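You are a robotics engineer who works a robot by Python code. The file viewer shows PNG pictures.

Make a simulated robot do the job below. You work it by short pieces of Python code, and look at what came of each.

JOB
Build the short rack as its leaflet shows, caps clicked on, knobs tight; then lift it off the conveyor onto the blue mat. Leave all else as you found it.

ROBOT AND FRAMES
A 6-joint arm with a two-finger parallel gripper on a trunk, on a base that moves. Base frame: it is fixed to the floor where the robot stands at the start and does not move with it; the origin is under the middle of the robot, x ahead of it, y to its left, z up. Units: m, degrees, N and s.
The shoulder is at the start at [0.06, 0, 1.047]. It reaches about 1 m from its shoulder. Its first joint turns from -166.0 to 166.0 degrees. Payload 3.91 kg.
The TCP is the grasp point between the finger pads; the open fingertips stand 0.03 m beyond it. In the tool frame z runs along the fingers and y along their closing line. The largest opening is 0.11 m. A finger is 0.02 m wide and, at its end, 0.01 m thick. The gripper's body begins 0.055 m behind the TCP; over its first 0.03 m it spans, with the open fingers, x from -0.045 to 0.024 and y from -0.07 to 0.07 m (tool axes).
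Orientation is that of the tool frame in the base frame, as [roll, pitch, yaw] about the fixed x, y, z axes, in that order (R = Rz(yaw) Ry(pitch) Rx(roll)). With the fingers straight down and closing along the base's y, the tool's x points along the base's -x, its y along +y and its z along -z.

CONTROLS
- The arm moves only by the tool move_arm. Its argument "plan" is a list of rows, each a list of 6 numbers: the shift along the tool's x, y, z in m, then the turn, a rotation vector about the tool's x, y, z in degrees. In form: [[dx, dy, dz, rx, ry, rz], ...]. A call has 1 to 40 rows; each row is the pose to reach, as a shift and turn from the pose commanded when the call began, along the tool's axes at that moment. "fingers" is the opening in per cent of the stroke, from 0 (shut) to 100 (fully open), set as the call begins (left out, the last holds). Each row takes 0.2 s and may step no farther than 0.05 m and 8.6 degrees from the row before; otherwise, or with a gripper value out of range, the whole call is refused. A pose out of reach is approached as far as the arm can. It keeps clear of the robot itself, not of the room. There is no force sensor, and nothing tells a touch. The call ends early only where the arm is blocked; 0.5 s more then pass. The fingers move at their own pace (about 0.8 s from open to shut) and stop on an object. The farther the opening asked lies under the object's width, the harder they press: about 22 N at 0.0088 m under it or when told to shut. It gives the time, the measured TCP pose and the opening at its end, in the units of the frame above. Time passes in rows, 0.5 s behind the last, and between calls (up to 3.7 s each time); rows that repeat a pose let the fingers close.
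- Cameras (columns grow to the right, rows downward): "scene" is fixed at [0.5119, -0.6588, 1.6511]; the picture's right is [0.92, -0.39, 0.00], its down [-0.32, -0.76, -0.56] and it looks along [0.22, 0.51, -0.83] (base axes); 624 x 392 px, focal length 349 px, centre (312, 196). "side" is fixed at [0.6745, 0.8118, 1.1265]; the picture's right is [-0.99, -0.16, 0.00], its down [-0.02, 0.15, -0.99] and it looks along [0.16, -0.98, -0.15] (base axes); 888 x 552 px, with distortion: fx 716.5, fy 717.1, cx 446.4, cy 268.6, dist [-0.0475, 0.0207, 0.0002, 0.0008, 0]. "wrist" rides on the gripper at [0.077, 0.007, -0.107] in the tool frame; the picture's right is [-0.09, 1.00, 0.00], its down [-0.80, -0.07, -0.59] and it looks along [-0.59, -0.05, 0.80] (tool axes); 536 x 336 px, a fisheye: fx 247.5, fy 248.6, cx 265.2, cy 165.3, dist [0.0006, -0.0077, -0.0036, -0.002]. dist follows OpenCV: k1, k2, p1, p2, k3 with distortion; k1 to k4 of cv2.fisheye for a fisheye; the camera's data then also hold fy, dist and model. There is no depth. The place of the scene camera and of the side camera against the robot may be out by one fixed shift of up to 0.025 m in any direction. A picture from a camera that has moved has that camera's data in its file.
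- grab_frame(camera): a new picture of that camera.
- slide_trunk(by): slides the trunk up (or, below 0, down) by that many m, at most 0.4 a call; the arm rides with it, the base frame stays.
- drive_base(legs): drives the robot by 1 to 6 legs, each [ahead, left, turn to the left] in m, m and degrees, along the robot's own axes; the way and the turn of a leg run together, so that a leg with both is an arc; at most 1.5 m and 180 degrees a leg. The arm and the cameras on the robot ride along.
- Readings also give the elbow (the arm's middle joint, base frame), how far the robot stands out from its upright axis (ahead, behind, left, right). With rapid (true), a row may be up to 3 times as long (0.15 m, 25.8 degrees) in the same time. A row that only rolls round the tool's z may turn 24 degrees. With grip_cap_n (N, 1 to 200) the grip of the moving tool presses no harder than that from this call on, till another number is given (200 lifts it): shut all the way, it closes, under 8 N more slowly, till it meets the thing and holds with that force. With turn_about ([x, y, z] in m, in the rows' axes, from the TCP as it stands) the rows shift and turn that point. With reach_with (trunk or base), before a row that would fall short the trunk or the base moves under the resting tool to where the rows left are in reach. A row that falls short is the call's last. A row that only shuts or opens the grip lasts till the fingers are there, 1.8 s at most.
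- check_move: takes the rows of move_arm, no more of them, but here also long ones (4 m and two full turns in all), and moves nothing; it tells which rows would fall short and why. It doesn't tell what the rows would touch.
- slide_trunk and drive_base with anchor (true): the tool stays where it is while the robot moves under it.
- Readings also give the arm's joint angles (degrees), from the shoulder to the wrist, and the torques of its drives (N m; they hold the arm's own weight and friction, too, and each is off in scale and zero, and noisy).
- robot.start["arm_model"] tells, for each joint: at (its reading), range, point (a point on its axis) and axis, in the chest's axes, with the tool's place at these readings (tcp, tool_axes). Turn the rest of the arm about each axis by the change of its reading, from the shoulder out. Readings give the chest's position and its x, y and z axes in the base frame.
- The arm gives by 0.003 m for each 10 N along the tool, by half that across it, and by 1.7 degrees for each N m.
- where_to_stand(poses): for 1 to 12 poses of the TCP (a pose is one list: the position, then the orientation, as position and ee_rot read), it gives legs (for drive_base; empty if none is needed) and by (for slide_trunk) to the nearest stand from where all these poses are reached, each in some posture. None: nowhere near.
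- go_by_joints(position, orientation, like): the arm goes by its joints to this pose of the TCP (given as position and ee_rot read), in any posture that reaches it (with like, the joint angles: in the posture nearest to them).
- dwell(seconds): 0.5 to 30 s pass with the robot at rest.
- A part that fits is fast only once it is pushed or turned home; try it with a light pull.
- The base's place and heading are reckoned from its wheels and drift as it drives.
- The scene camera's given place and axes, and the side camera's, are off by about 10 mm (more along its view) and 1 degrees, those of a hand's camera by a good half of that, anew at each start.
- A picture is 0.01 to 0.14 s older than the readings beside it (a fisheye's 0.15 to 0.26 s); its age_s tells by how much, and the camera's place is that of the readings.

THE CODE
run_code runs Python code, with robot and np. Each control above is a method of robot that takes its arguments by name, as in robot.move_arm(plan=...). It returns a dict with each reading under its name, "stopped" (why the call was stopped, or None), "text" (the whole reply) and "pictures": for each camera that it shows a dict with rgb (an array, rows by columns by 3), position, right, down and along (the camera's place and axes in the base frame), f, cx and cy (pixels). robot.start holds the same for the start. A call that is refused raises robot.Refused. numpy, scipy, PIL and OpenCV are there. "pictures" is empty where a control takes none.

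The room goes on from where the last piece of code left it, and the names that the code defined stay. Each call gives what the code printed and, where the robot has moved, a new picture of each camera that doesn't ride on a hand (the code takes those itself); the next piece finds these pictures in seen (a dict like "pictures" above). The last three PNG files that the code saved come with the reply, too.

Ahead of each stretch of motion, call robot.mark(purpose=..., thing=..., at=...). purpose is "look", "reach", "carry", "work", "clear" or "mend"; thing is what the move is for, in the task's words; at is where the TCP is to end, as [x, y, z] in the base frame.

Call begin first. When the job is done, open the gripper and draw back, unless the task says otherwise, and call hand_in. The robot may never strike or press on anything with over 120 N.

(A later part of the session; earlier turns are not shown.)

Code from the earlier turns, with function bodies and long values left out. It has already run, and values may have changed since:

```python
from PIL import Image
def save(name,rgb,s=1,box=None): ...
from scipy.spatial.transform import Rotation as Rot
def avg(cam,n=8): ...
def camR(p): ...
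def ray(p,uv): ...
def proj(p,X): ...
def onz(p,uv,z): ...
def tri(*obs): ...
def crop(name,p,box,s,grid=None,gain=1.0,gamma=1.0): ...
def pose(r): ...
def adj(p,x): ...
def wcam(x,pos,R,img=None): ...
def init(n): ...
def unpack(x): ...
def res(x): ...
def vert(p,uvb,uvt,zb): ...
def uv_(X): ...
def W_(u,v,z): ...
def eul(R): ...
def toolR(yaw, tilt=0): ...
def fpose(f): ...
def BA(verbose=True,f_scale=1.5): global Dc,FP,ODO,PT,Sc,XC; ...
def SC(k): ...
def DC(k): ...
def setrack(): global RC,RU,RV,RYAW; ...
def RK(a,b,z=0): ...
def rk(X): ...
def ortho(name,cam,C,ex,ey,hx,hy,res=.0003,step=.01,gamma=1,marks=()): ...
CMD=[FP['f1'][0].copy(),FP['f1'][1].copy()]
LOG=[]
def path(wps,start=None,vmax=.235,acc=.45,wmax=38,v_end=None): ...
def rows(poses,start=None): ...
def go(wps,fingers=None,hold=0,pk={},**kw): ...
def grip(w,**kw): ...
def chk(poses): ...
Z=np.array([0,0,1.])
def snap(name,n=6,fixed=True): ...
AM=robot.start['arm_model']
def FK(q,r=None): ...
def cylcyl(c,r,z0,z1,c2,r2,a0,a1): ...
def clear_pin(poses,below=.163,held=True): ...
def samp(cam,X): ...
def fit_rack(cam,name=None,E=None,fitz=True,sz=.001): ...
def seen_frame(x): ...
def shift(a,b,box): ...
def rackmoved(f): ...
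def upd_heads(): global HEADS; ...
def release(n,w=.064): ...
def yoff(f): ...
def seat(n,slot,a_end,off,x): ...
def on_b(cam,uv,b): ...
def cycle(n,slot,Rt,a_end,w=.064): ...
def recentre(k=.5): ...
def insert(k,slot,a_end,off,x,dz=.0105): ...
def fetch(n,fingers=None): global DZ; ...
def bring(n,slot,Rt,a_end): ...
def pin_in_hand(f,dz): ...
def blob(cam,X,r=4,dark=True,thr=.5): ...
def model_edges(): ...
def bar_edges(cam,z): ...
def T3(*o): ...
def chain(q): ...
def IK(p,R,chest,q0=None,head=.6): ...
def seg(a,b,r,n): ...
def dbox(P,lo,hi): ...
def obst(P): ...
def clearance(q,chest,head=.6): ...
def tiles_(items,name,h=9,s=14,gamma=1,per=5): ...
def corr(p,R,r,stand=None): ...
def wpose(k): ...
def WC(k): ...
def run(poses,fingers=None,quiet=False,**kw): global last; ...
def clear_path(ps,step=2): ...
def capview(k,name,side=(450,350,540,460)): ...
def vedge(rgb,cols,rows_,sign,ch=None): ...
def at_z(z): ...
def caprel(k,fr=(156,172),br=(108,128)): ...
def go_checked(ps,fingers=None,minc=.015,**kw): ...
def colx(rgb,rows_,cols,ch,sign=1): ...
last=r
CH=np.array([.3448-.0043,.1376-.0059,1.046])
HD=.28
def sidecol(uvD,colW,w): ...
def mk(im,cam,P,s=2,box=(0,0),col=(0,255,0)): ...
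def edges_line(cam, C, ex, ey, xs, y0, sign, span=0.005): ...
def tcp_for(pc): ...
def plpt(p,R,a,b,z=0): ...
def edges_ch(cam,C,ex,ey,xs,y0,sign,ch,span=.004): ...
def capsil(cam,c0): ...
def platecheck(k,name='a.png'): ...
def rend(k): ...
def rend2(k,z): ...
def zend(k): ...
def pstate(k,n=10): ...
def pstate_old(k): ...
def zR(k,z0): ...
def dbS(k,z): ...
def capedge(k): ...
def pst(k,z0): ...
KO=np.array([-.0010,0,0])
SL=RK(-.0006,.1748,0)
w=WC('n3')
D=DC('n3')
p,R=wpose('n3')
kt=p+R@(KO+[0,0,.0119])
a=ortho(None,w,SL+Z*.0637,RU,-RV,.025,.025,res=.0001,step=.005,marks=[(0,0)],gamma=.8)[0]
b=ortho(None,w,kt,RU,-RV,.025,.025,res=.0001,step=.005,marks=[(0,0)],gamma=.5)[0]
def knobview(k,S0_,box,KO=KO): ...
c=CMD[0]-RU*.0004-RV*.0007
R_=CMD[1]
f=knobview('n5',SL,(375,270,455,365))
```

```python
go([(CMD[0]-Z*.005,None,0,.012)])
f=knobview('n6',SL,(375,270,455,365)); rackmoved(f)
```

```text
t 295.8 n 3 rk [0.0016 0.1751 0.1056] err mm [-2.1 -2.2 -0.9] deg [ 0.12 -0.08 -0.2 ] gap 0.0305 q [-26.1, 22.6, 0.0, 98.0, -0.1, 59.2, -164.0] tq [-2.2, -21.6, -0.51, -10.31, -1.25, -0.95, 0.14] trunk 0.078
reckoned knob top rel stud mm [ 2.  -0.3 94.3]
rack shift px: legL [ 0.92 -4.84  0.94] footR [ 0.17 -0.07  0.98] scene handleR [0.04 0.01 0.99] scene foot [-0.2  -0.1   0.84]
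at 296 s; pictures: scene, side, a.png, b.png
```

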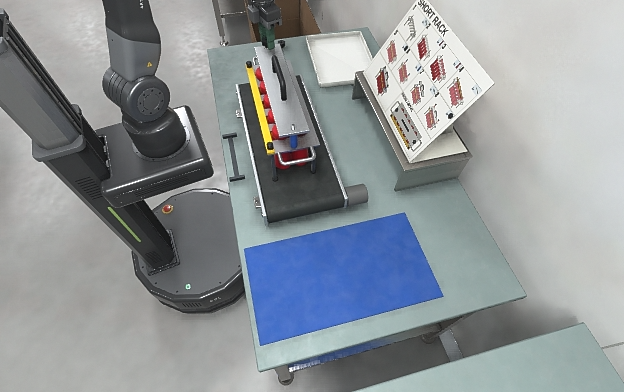

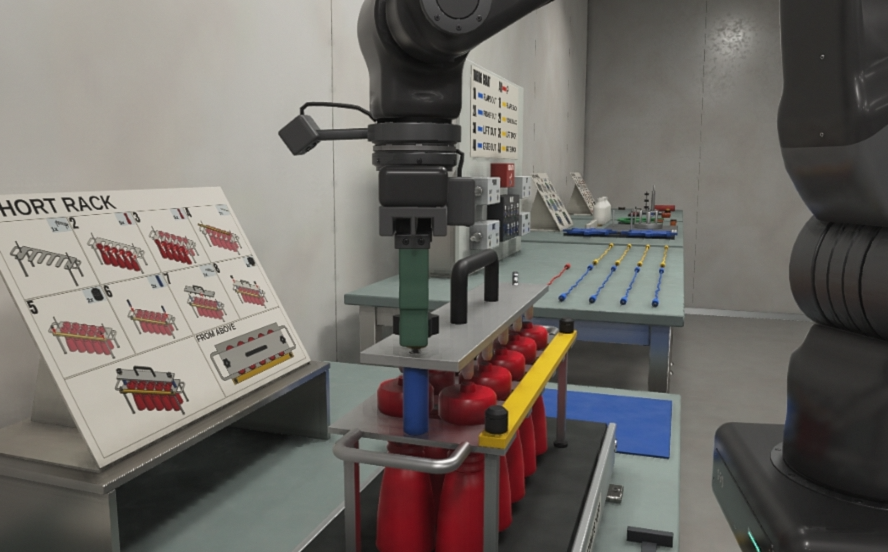

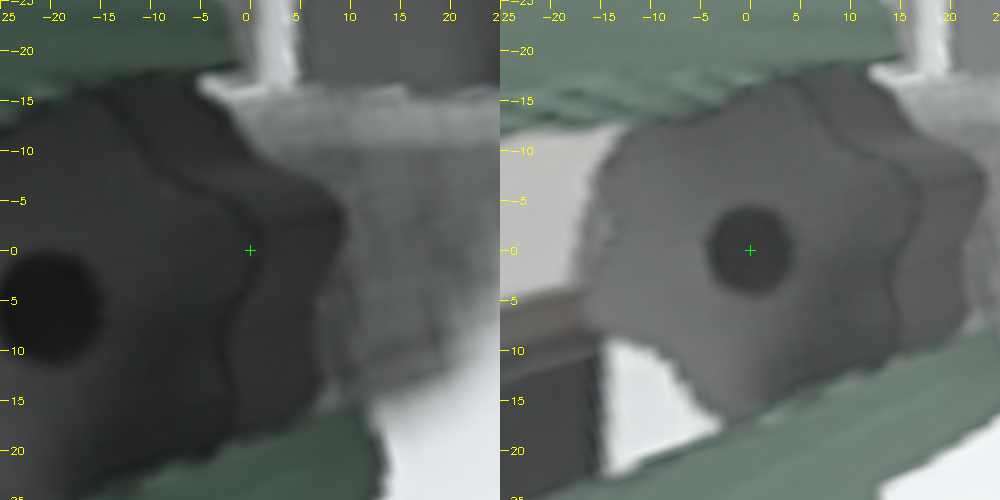

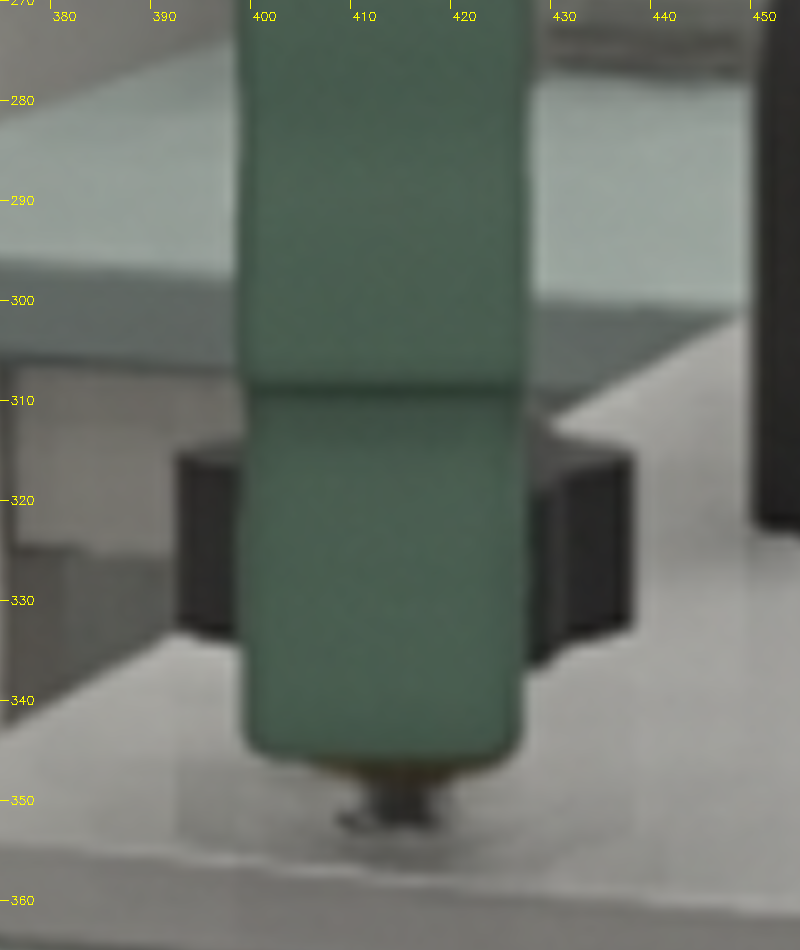

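```python
def Jac(q,off=np.zeros(3)):
    p0,R0=FK(q,CH,HD)[:2]; J=np.zeros((6,7))
    for i in range(7):
        dq=np.array(q,float); dq[i]+=.01; p1,R1=FK(dq,CH,HD)[:2]
        J[:3,i]=((p1+R1@off)-(p0+R0@off))/np.radians(.01); J[3:,i]=Rot.from_matrix(R1@R0.T).as_rotvec()/np.radians(.01)
    return J
def force(i,ref,off=np.array([0,0,.025])):
    q=LOG[i][5]; dt=np.array(LOG[i][6])-np.mean([LOG[j][6] for j in ref],0); J=Jac(q,off)
    W=1/np.array([.4,.6,.1,.4,.15,.08,.04])
    A=np.c_[J[:3].T,J[5]]; x=np.linalg.lstsq(A*W[:,None],dt*W,rcond=None)[0]
    return 'robot pushes (a,b,z) N',np.r_[x[:3]@RU,x[:3]@RV,x[2]].round(1),'Mz',x[3].round(2),'res',(dt-A@x).round(2)
try:
    print(force(-1,[-3,-4])); print(force(-2,[-3,-4]))
except Exception as ex: print('ERR',ex)
print(last['text'])
```

```text
ERR FK() takes from 1 to 2 positional arguments but 3 were given
clock: 295.8
position: [0.7953, 0.2588, 1.0313]
ee_rot: [-179.9, -0.1, 10.6]
finger_gap: 0.0305
joint angles: [-26.1, 22.6, 0.0, 98.0, -0.1, 59.2, -164.0]
joint torques: [-2.2, -21.6, -0.51, -10.31, -1.25, -0.95, 0.14]
elbow: [0.5108, 0.1908, 1.4636]
joints allow a turn about the tool's z of: [330.0, 0.0]
trunk travel left (down, up): [-0.462, 0.078]
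robot x, y, heading: [0.3469, 0.1367, 0.3]
stands out: [0.554, 0.28, 0.28, 0.28]
chest position: [0.3434, 0.1368, 1.0478]
chest axes: [[1.0, 0.0048, -0.0007], [-0.0048, 1.0, -0.0003], [0.0007, 0.0003, 1.0]]
at 296 s; pictures: none, as the robot has not moved
```

```python
def Jac(q,off=np.zeros(3)):
    p0,R0=FK(q,last); J=np.zeros((6,7))
    for i in range(7):
        dq=np.array(q,float); dq[i]+=.01; p1,R1=FK(dq,last)
        J[:3,i]=((p1+R1@off)-(p0+R0@off))/np.radians(.01); J[3:,i]=Rot.from_matrix(R1@R0.T).as_rotvec()/np.radians(.01)
    return J
print(force(-1,[-3,-4])); print(force(-2,[-3,-4])); print(Jac(LOG[-1][5]).round(2)); print(AM['range'])
```

```text
('robot pushes (a,b,z) N', array([2.9, 2.7, 0.2]), 'Mz', np.float64(-0.01), 'res', array([ 0.11,  0.01, -0.14, -0.05,  0.03,  0.  , -0.  ]))
('robot pushes (a,b,z) N', array([-0.9,  1.6, -1.7]), 'Mz', np.float64(-0.03), 'res', array([-0.14,  0.26, -0.1 , -0.11, -0.04,  0.01,  0.  ]))
[[ 0.12 -0.01  0.   -0.39 -0.11 -0.18 -0.  ]
 [-0.39 -0.01  0.   -0.19  0.14 -0.09  0.  ]
 [ 0.   -0.4   0.   -0.28 -0.06 -0.   -0.  ]
 [-0.   -0.44 -0.   -0.44  0.77 -0.45  0.  ]
 [-0.    0.9   0.    0.9   0.38  0.9  -0.  ]
 [-1.   -0.    0.   -0.   -0.51 -0.   -1.  ]]
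[[-164.0, 164.0], [-84.0, 118.0], [0.0, 0.0], [2.0, 152.0], [-164.0, 164.0], [-115.0, 115.0], [-172.0, 172.0]]
at 296 s; pictures: none, as the robot has not moved
```

```python
KO=np.array([-.0014,0,0])
def screw(deg,dz,shift_=np.zeros(3),step=8.3,ease=True):
    p0,R0=CMD; ax=p0+R0@KO; n=int(np.ceil(abs(deg)/step))+(1 if ease else 0)
    v=np.ones(n)
    if ease and n>2: v[0]=v[-1]=.5
    s=np.cumsum(v)/v.sum(); ps=[]
    for i,t in enumerate(s):
        R=Rot.from_euler('z',-deg*t,degrees=True).as_matrix()@R0
        ps.append((ax-Z*dz*t+shift_*min(1,(i+1)/3)-R@KO,R))
    return ps
robot.mark(purpose='work',thing='star knob 1',at=(CMD[0]-Z*.005).tolist())
REF=[len(LOG)-3,len(LOG)-4]
run(screw(120,.0022,-RU*.0005-RV*.0005))
f=snap('n7'); rackmoved(f); print(force(-1,REF))
crop('b.png',f['D'],(375,280,455,365),10,10,gamma=.8); crop('a.png',f['W'],(190,70,340,220),5,gamma=.7);
```

```text
t 299.3 n 16 rk [0.0008 0.173  0.1043] err mm [-0.9 -2.2  0. ] deg [ 0.09 -0.35 -0.1 ] gap 0.0305 q [-26.1, 22.4, 0.0, 98.4, -0.2, 58.9, -44.2] tq [-2.18, -19.3, -0.59, -6.29, -0.19, -0.12, 0.13] trunk 0.078
rack shift px: legL [ 0.85 -6.41  0.93] footR [ 0.13 -0.04  0.98] scene handleR [0.05 0.01 0.99] scene foot [-0.21 -0.09  0.84]
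('robot pushes (a,b,z) N', array([-1.2,  2.1, -7.1]), 'Mz', np.float64(-0.01), 'res', array([ 0.64, -0.75, -0.22,  0.21,  0.19, -0.03, -0.01]))
at 299 s; pictures: scene, side, b.png, a.png
```

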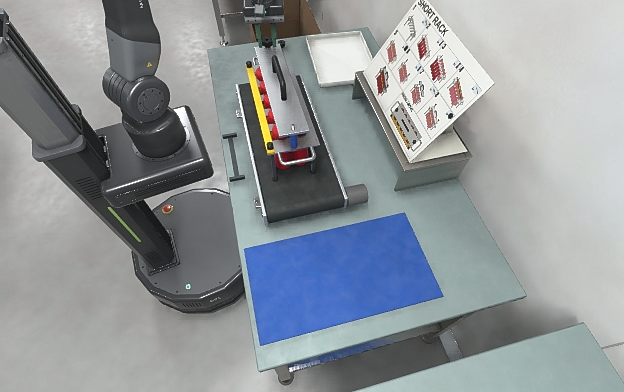

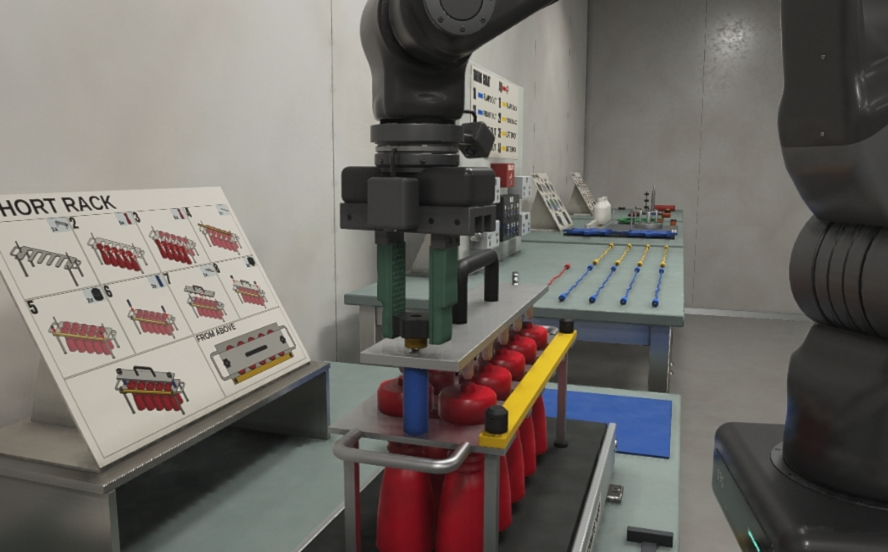

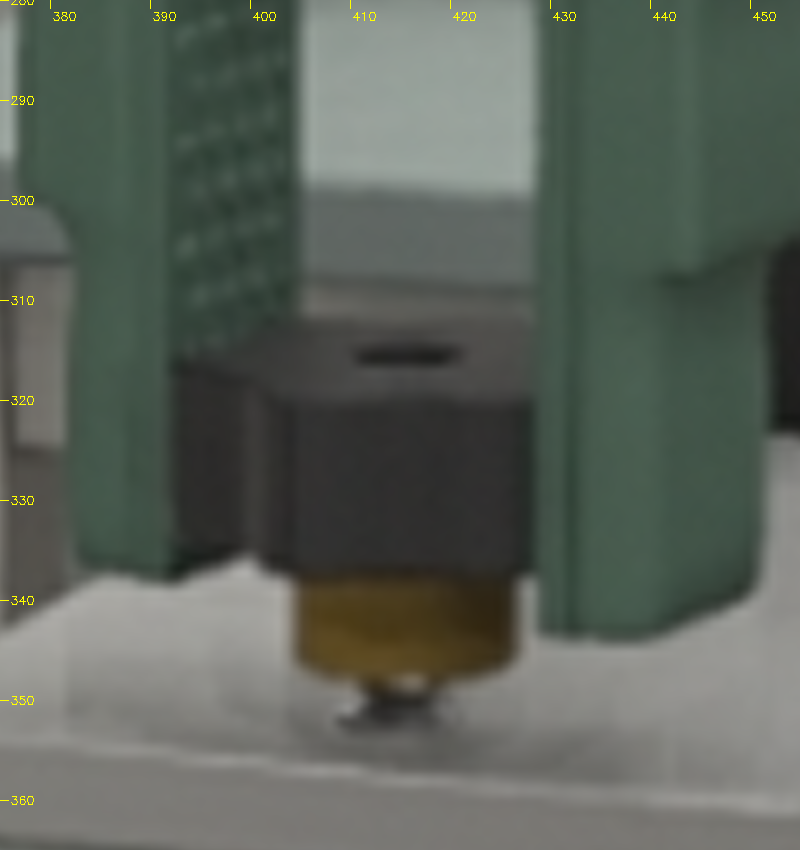

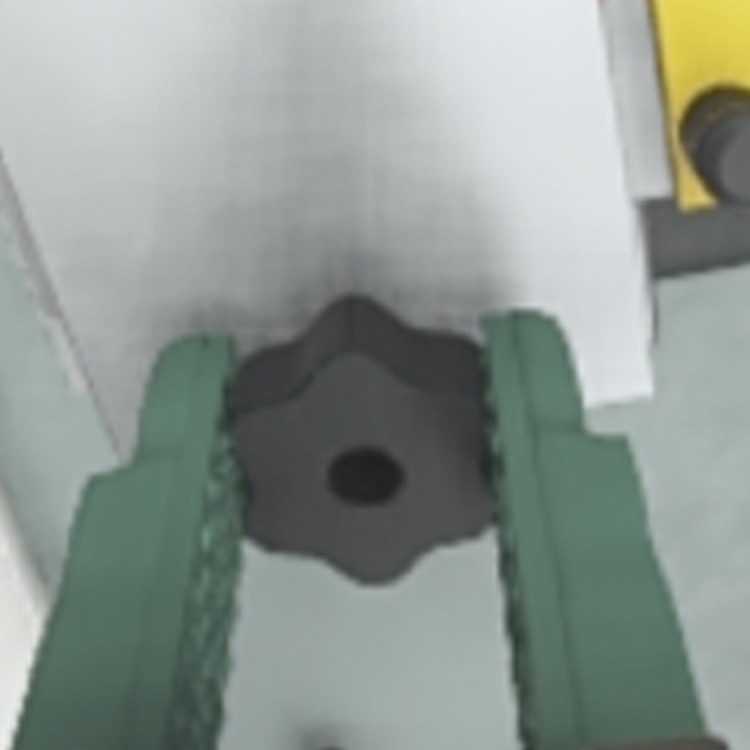

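```python
run(screw(208,.0008))
f=snap('n8'); rackmoved(f); print(force(-1,REF))
Image.fromarray(np.hstack([crop(None,DC(k),(385,300,445,362),9,10,gamma=.7) for k in('n6','n7','n8')])).save('b.png'); crop('a.png',f['W'],(190,70,340,220),5,gamma=.7);
```

```text
t 305.1 n 27 rk [0.0007 0.1755 0.1049] err mm [-2.1 -2.   1.4] deg [ 0.   0.  -0.2] gap 0.0305 q [-26.2, 22.8, 0.0, 97.9, 0.0, 59.3, 163.8] tq [-1.92, -20.07, -0.41, -9.13, -1.11, -0.53, 0.11] trunk 0.078
rack shift px: legL [ 0.91 -4.9   0.94] footR [ 0.21 -0.05  0.98] scene handleR [0.04 0.02 0.99] scene foot [-0.19 -0.14  0.84]
('robot pushes (a,b,z) N', array([ 1.7,  1.4, -2.3]), 'Mz', np.float64(0.02), 'res', array([ 0.17,  0.47, -0.04, -0.37,  0.05,  0.02, -0.  ]))
at 305 s; pictures: scene, side, b.png, a.png
```

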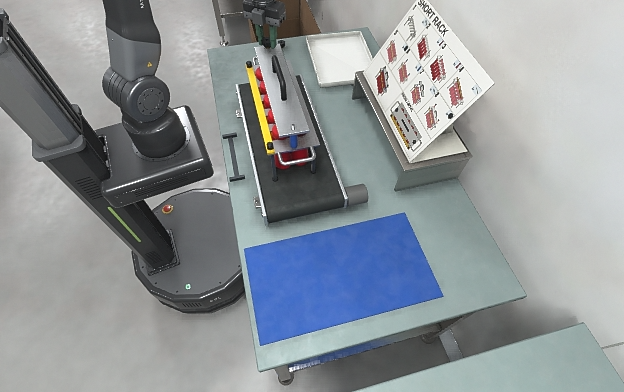

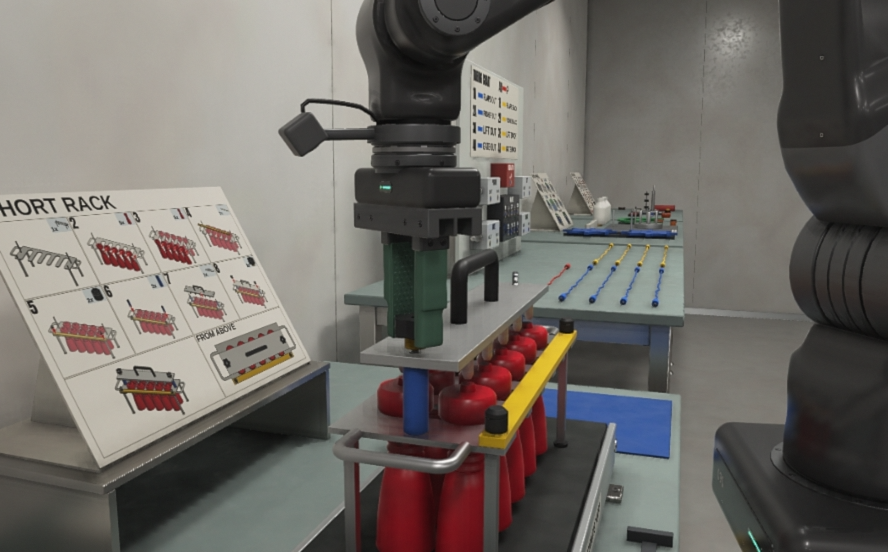

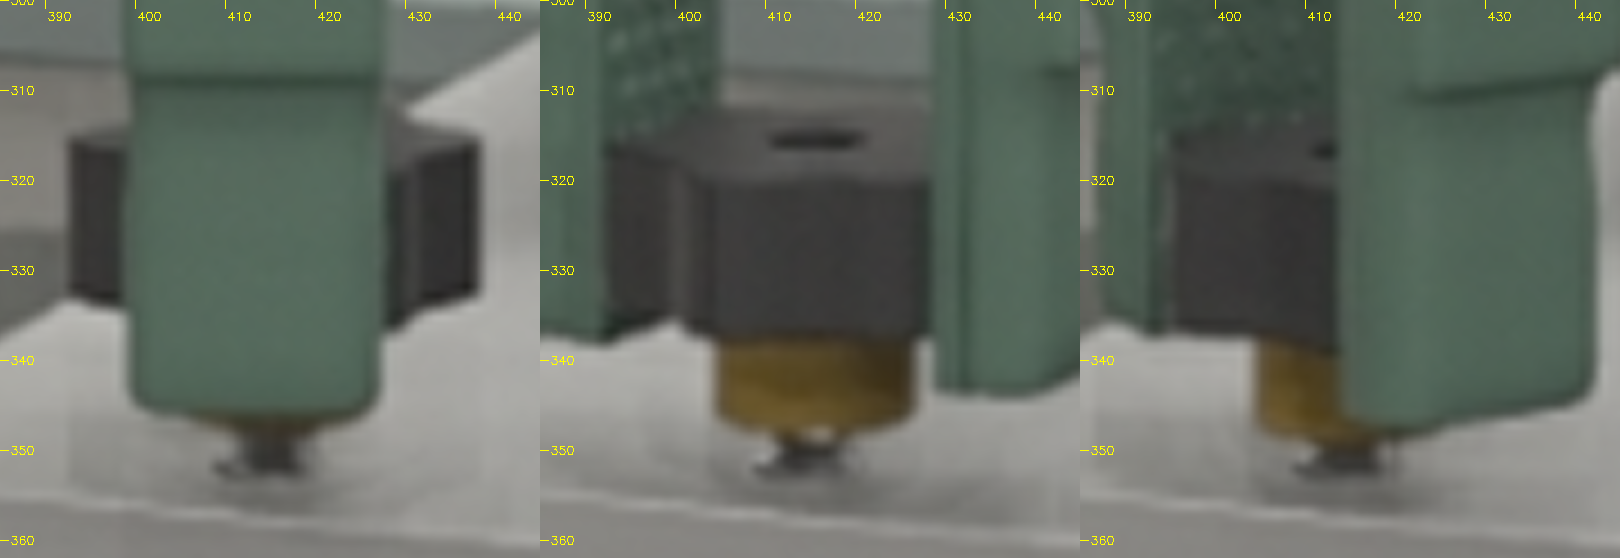

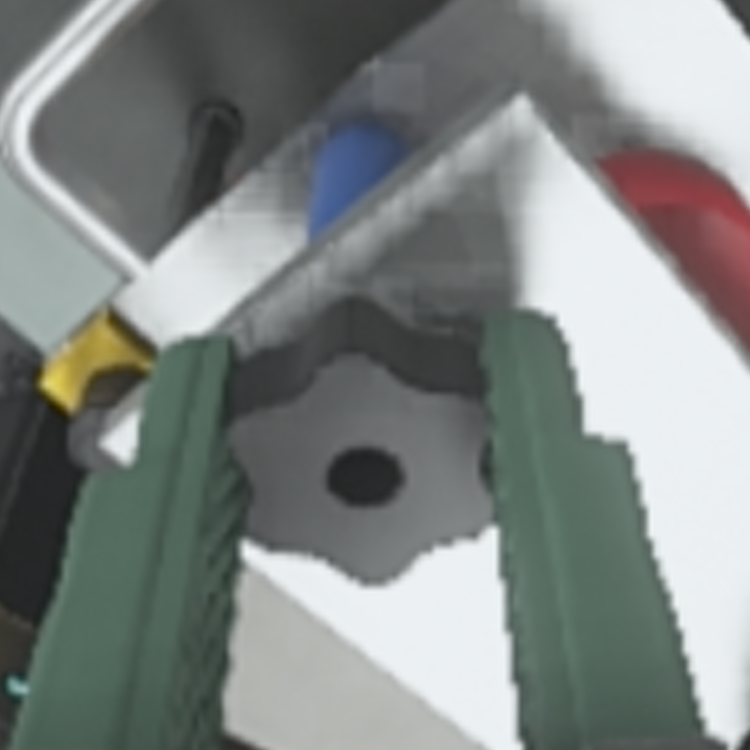

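```python
def roll(deg,step,p=None,R0=None,first=None):
    # pure roll rows, clockwise from above for deg>0, eased at both ends
    p=CMD[0] if p is None else p; R0=CMD[1] if R0 is None else R0
    n=int(np.ceil(abs(deg)/step))+1; v=np.ones(n); v[0]=v[-1]=.5; s=np.cumsum(v)/v.sum()
    return [(p.copy(),Rot.from_euler('z',-deg*t,degrees=True).as_matrix()@R0) for t in s]
def wind_back(deg,shift_=np.zeros(3),w=.047):
    p=CMD[0]+shift_; R1=Rot.from_euler('z',8,degrees=True).as_matrix()@CMD[1]
    return run([tuple(CMD),(p,R1)]+roll(-(deg-8),23.5,p,R1),w)
def stroke(deg,step=17):
    return run([tuple(CMD)]+roll(deg,step),0)
wind_back(300,CMD[1]@KO-RV*.0003-RU*.0002-Z*.0004); KO=np.zeros(3)
f=snap('n9'); REF=[len(LOG)-1]
Image.fromarray(np.hstack([crop(None,DC(k),(385,300,445,362),9,10,gamma=.7) for k in('n8','n9')])).save('b.png'); crop('a.png',f['W'],(190,70,340,220),5,gamma=.7);
p,R=wpose('n9'); ortho('c.png',WC('n9'),p+R[:,2]*.0119,-R[:,0],R[:,1],.035,.035,res=.00014,gamma=.6,marks=[(0,0)],step=.005);
```

```text
t 309.1 n 16 rk [0.0001 0.1723 0.1032] err mm [-1.9 -3.8  0.1] deg [ 0.03  0.1  -0.1 ] gap 0.0476 q [-26.0, 22.7, 0.0, 98.2, 0.1, 59.1, -136.4] tq [-1.88, -21.36, -0.36, -7.82, -1.23, 0.07, 0.18] trunk 0.078
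at 309 s; pictures: scene, side, b.png, a.png, c.png
```

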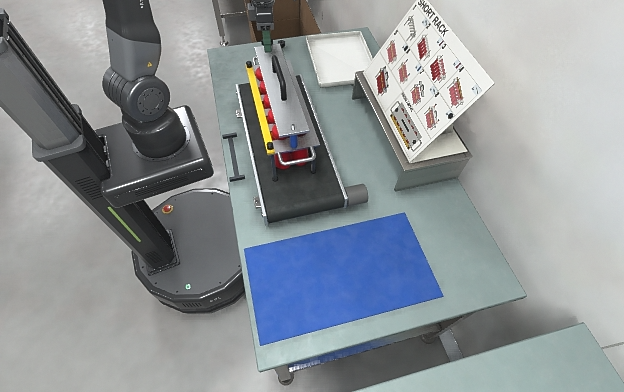

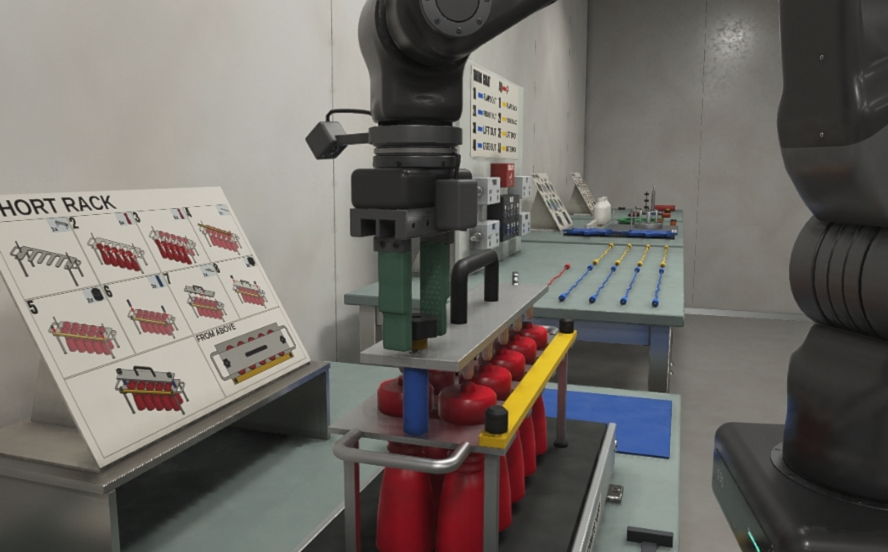

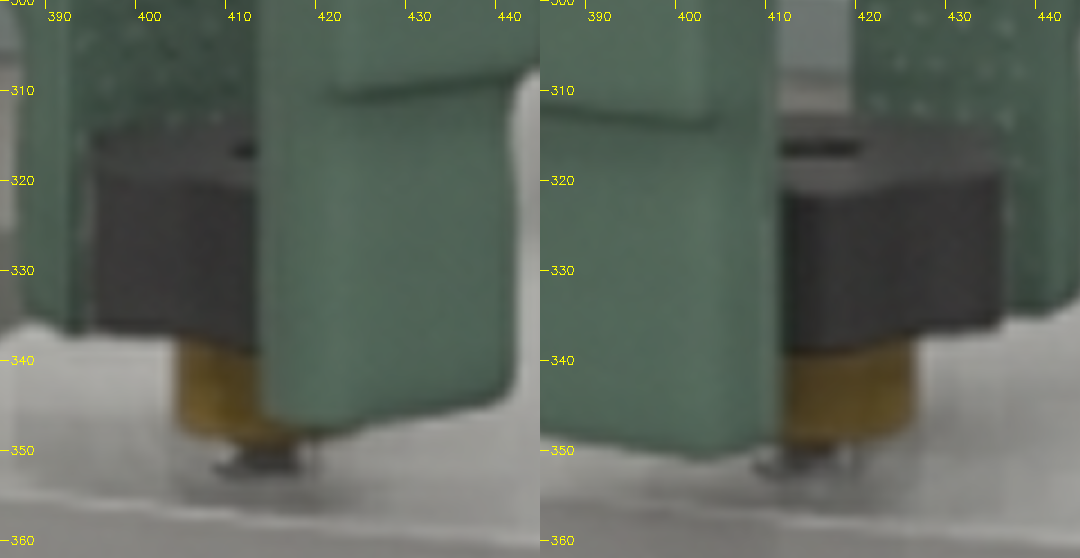

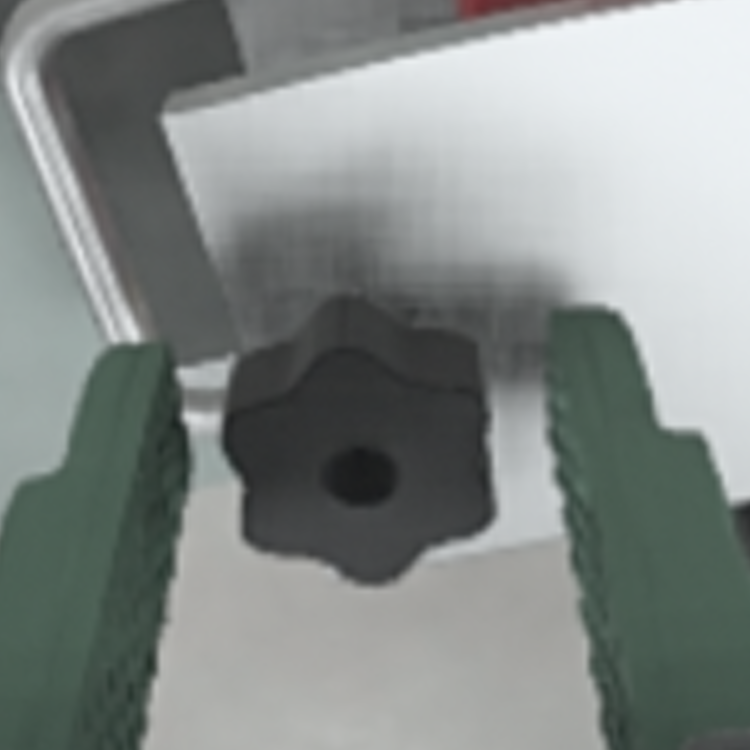

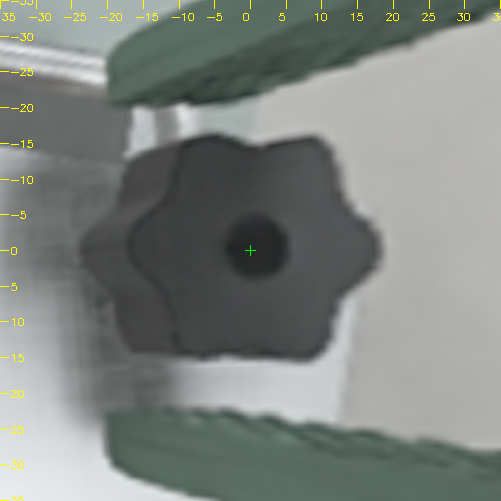

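```python
stroke(300)
f=snap('n10'); rackmoved(f); print(force(-1,REF))
Image.fromarray(np.hstack([crop(None,DC(k),(385,300,445,362),9,10,gamma=.7) for k in('n8','n9','n10')])).save('b.png'); crop('a.png',f['W'],(190,70,340,220),5,gamma=.7);
```

```text
t 314.1 n 20 rk [0.0017 0.1761 0.1017] err mm [ 0.3 -0.3 -1.4] deg [ 0.07 -0.07  0.  ] gap 0.0305 q [-26.2, 22.8, 0.0, 98.4, 0.0, 58.7, 163.8] tq [-2.15, -21.33, -0.36, -7.46, -1.09, 0.47, 0.18] trunk 0.078
rack shift px: legL [ 0.87 -6.17  0.93] footR [ 0.13 -0.05  0.98] scene handleR [0.05 0.01 0.99] scene foot [-0.18 -0.1   0.84]
('robot pushes (a,b,z) N', array([-1.8, -0.4,  0.9]), 'Mz', np.float64(0.0), 'res', array([-0.07,  0.31,  0.  , -0.17, -0.02,  0.01,  0.  ]))
at 314 s; pictures: scene, side, b.png, a.png
```

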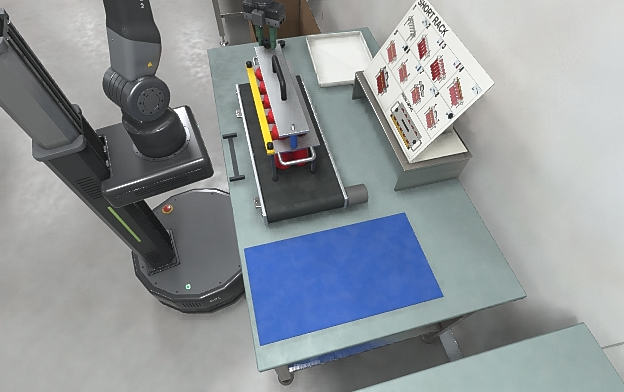

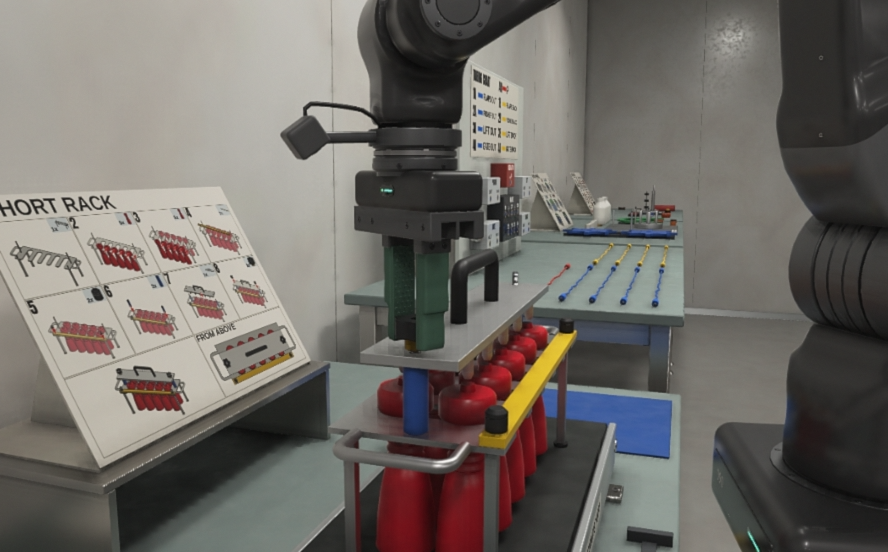

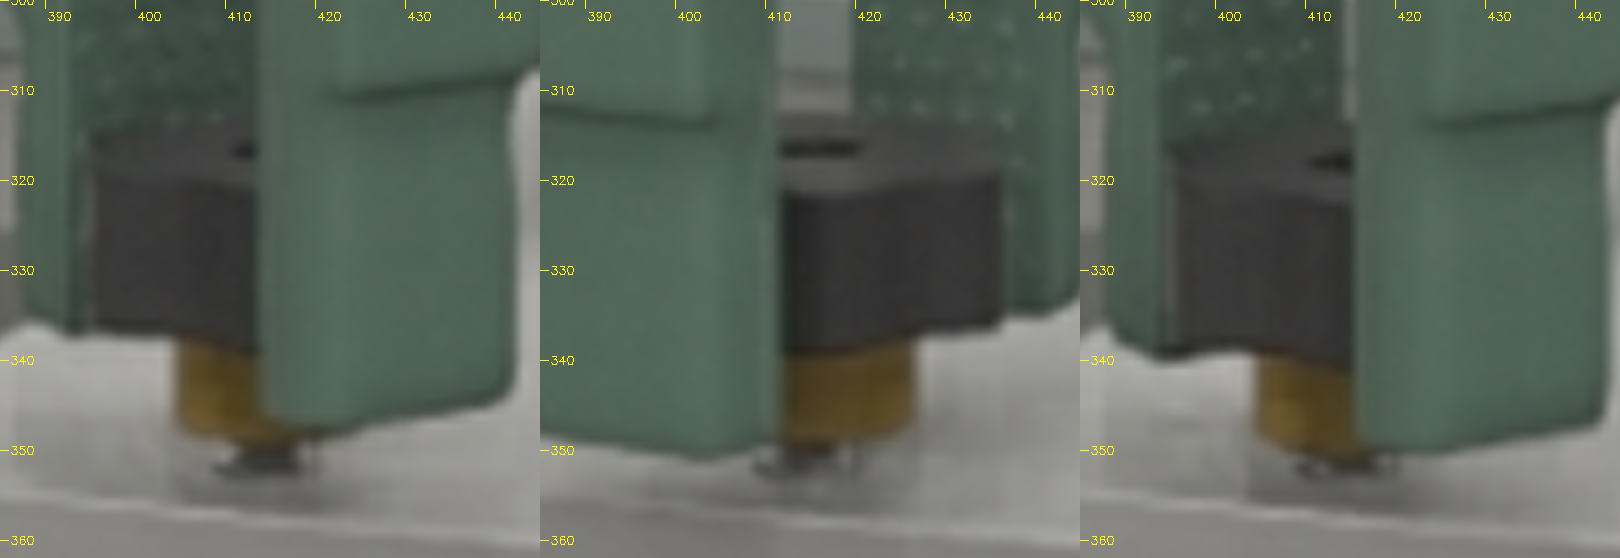

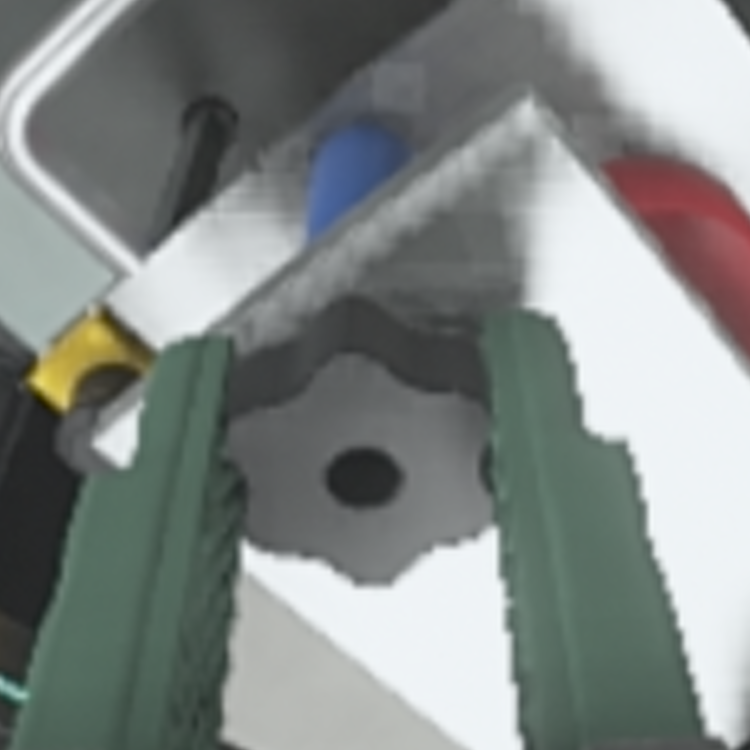

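```python
wind_back(300,-Z*.0013+RU*.0003)
stroke(300)
f=snap('n11'); rackmoved(f); print(force(-1,[-2]))
Image.fromarray(np.hstack([crop(None,DC(k),(385,300,445,362),9,10,gamma=.7) for k in('n8','n10','n11')])).save('b.png'); crop('a.png',f['W'],(190,70,340,220),5,gamma=.7);
```

```text
t 318.2 n 16 rk [0.0018 0.1764 0.1013] err mm [ 0.1 -0.  -0.5] deg [ 0.07 -0.13  0.  ] gap 0.0469 q [-26.1, 22.9, 0.0, 98.4, 0.1, 58.6, -136.4] tq [-2.3, -20.76, -0.35, -8.13, -1.19, 0.1, 0.11] trunk 0.078
t 323.3 n 20 rk [0.0006 0.1744 0.1014] err mm [-1.3 -1.7 -0.4] deg [-0.  -0.  -0.2] gap 0.0304 q [-26.1, 22.9, 0.0, 98.4, 0.0, 58.7, 163.7] tq [-2.32, -21.94, -0.45, -9.75, -1.26, -0.45, 0.18] trunk 0.078
rack shift px: legL [ 0.9  -4.84  0.94] footR [ 0.22 -0.05  0.98] scene handleR [0.04 0.01 0.99] scene foot [-0.19 -0.11  0.84]
('robot pushes (a,b,z) N', array([1.8, 1.6, 2.2]), 'Mz', np.float64(-0.07), 'res', array([ 0.16, -0.21, -0.1 ,  0.07,  0.04, -0.01, -0.  ]))
at 323 s; pictures: scene, side, b.png, a.png
```

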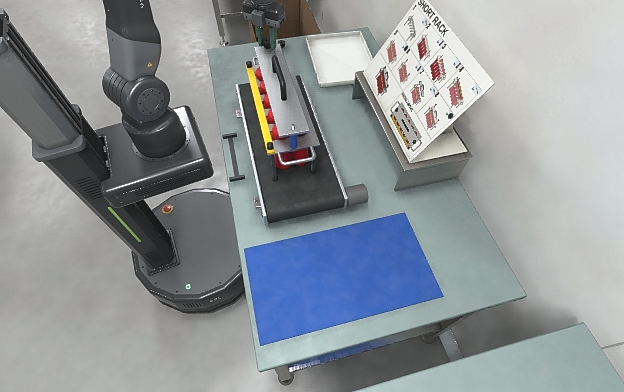

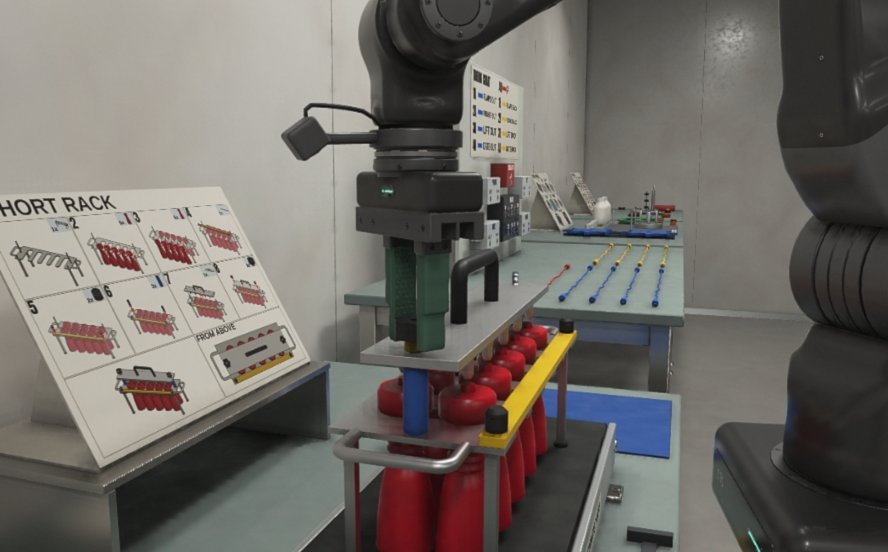

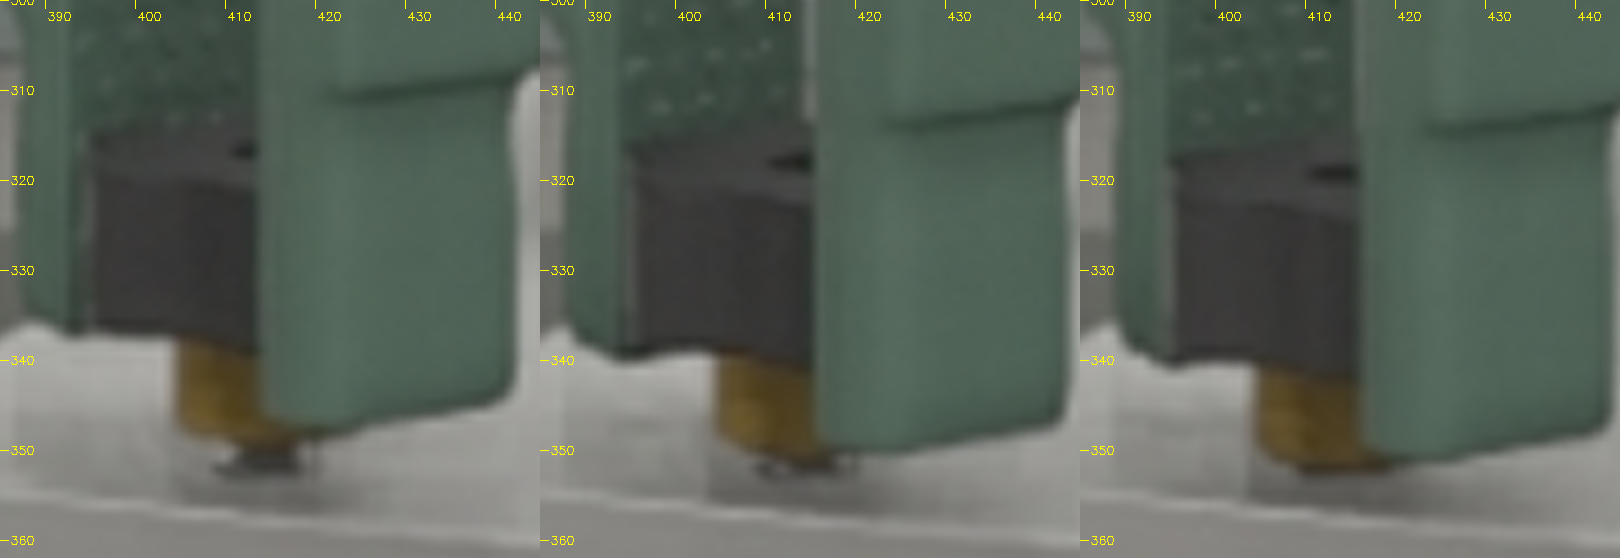

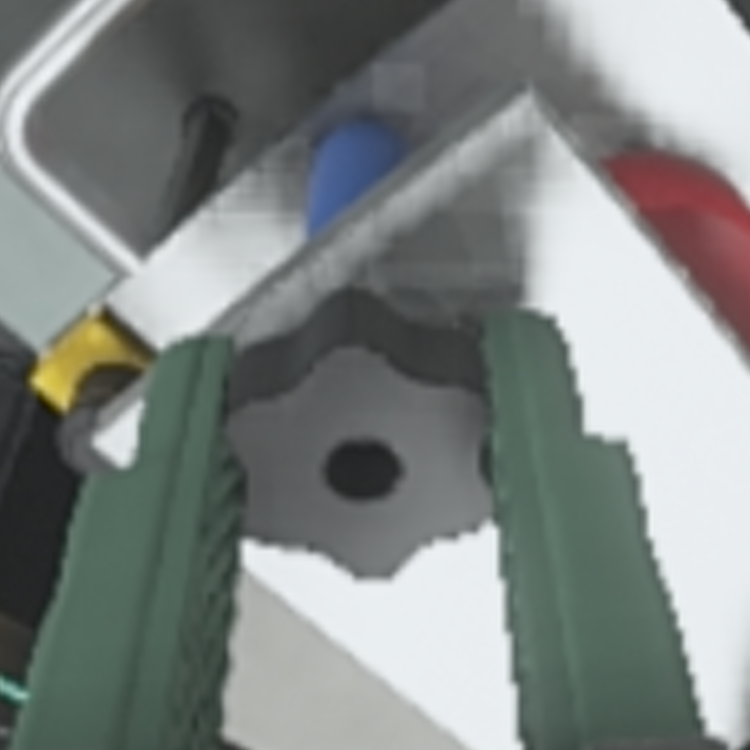

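```python
wind_back(300,-Z*.0008-RU*.0002)
i0=len(LOG)-1
def tight():
    return LOG[-1][6][6]>.33 or LOG[-1][7]>.0313
stroke(180); tot=180
while not tight() and tot<300:
    run(roll(40,12)); tot+=40
print('turned',tot)
f=snap('n12'); rackmoved(f); print(force(-1,[i0]))
Image.fromarray(np.hstack([crop(None,DC(k),(385,300,445,362),9,10,gamma=.7) for k in('n10','n11','n12')])).save('b.png'); crop('a.png',f['W'],(190,70,340,220),5,gamma=.7);
```

```text
t 327.4 n 16 rk [-0.0003  0.1747  0.1006] err mm [-2.  -1.4 -0.4] deg [ 0.22  0.04 -0.1 ] gap 0.0466 q [-26.1, 22.9, 0.0, 98.6, 0.2, 58.4, -136.6] tq [-2.35, -21.77, -0.44, -7.88, -1.34, -0.1, 0.19] trunk 0.078
t 330.8 n 13 rk [-0.0001  0.1746  0.1008] err mm [-1.8 -1.5 -0.2] deg [-0.03 -0.1  -0.1 ] gap 0.0307 q [-26.2, 23.0, 0.0, 98.6, -0.1, 58.4, 43.8] tq [-1.94, -22.34, -0.49, -9.76, -1.31, -0.78, 0.13] trunk 0.078
t 332.1 n 5 rk [-0.      0.1747  0.1006] err mm [-1.7 -1.4 -0.4] deg [-0.14  0.03  0.  ] gap 0.0307 q [-26.2, 22.9, 0.0, 98.6, -0.1, 58.4, 83.7] tq [-1.67, -23.65, -0.52, -8.67, -1.0, 0.13, 0.16] trunk 0.078
t 333.5 n 5 rk [0.0001 0.1748 0.1005] err mm [-1.6 -1.4 -0.5] deg [-0.1   0.01 -0.1 ] gap 0.0307 q [-26.2, 23.0, 0.0, 98.6, -0.1, 58.4, 123.8] tq [-2.63, -23.17, -0.52, -9.81, -0.69, -0.24, 0.15] trunk 0.078
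t 334.8 n 5 rk [0.0007 0.1746 0.1004] err mm [-1.  -1.7 -0.6] deg [0.15 0.14 0.1 ] gap 0.0307 q [-26.1, 23.0, 0.0, 98.5, 0.1, 58.5, 163.4] tq [-1.96, -22.75, -0.29, -7.36, -1.1, 0.25, 0.17] trunk 0.078
turned 300
rack shift px: legL [ 0.87 -6.17  0.93] footR [ 0.14 -0.05  0.98] scene handleR [0.05 0.03 0.99] scene foot [-0.16 -0.11  0.84]
('robot pushes (a,b,z) N', array([-1.6, -0.5,  1.3]), 'Mz', np.float64(0.01), 'res', array([ 0.52, -0.54,  0.15,  0.13,  0.15, -0.02, -0.01]))
at 335 s; pictures: scene, side, b.png, a.png
```

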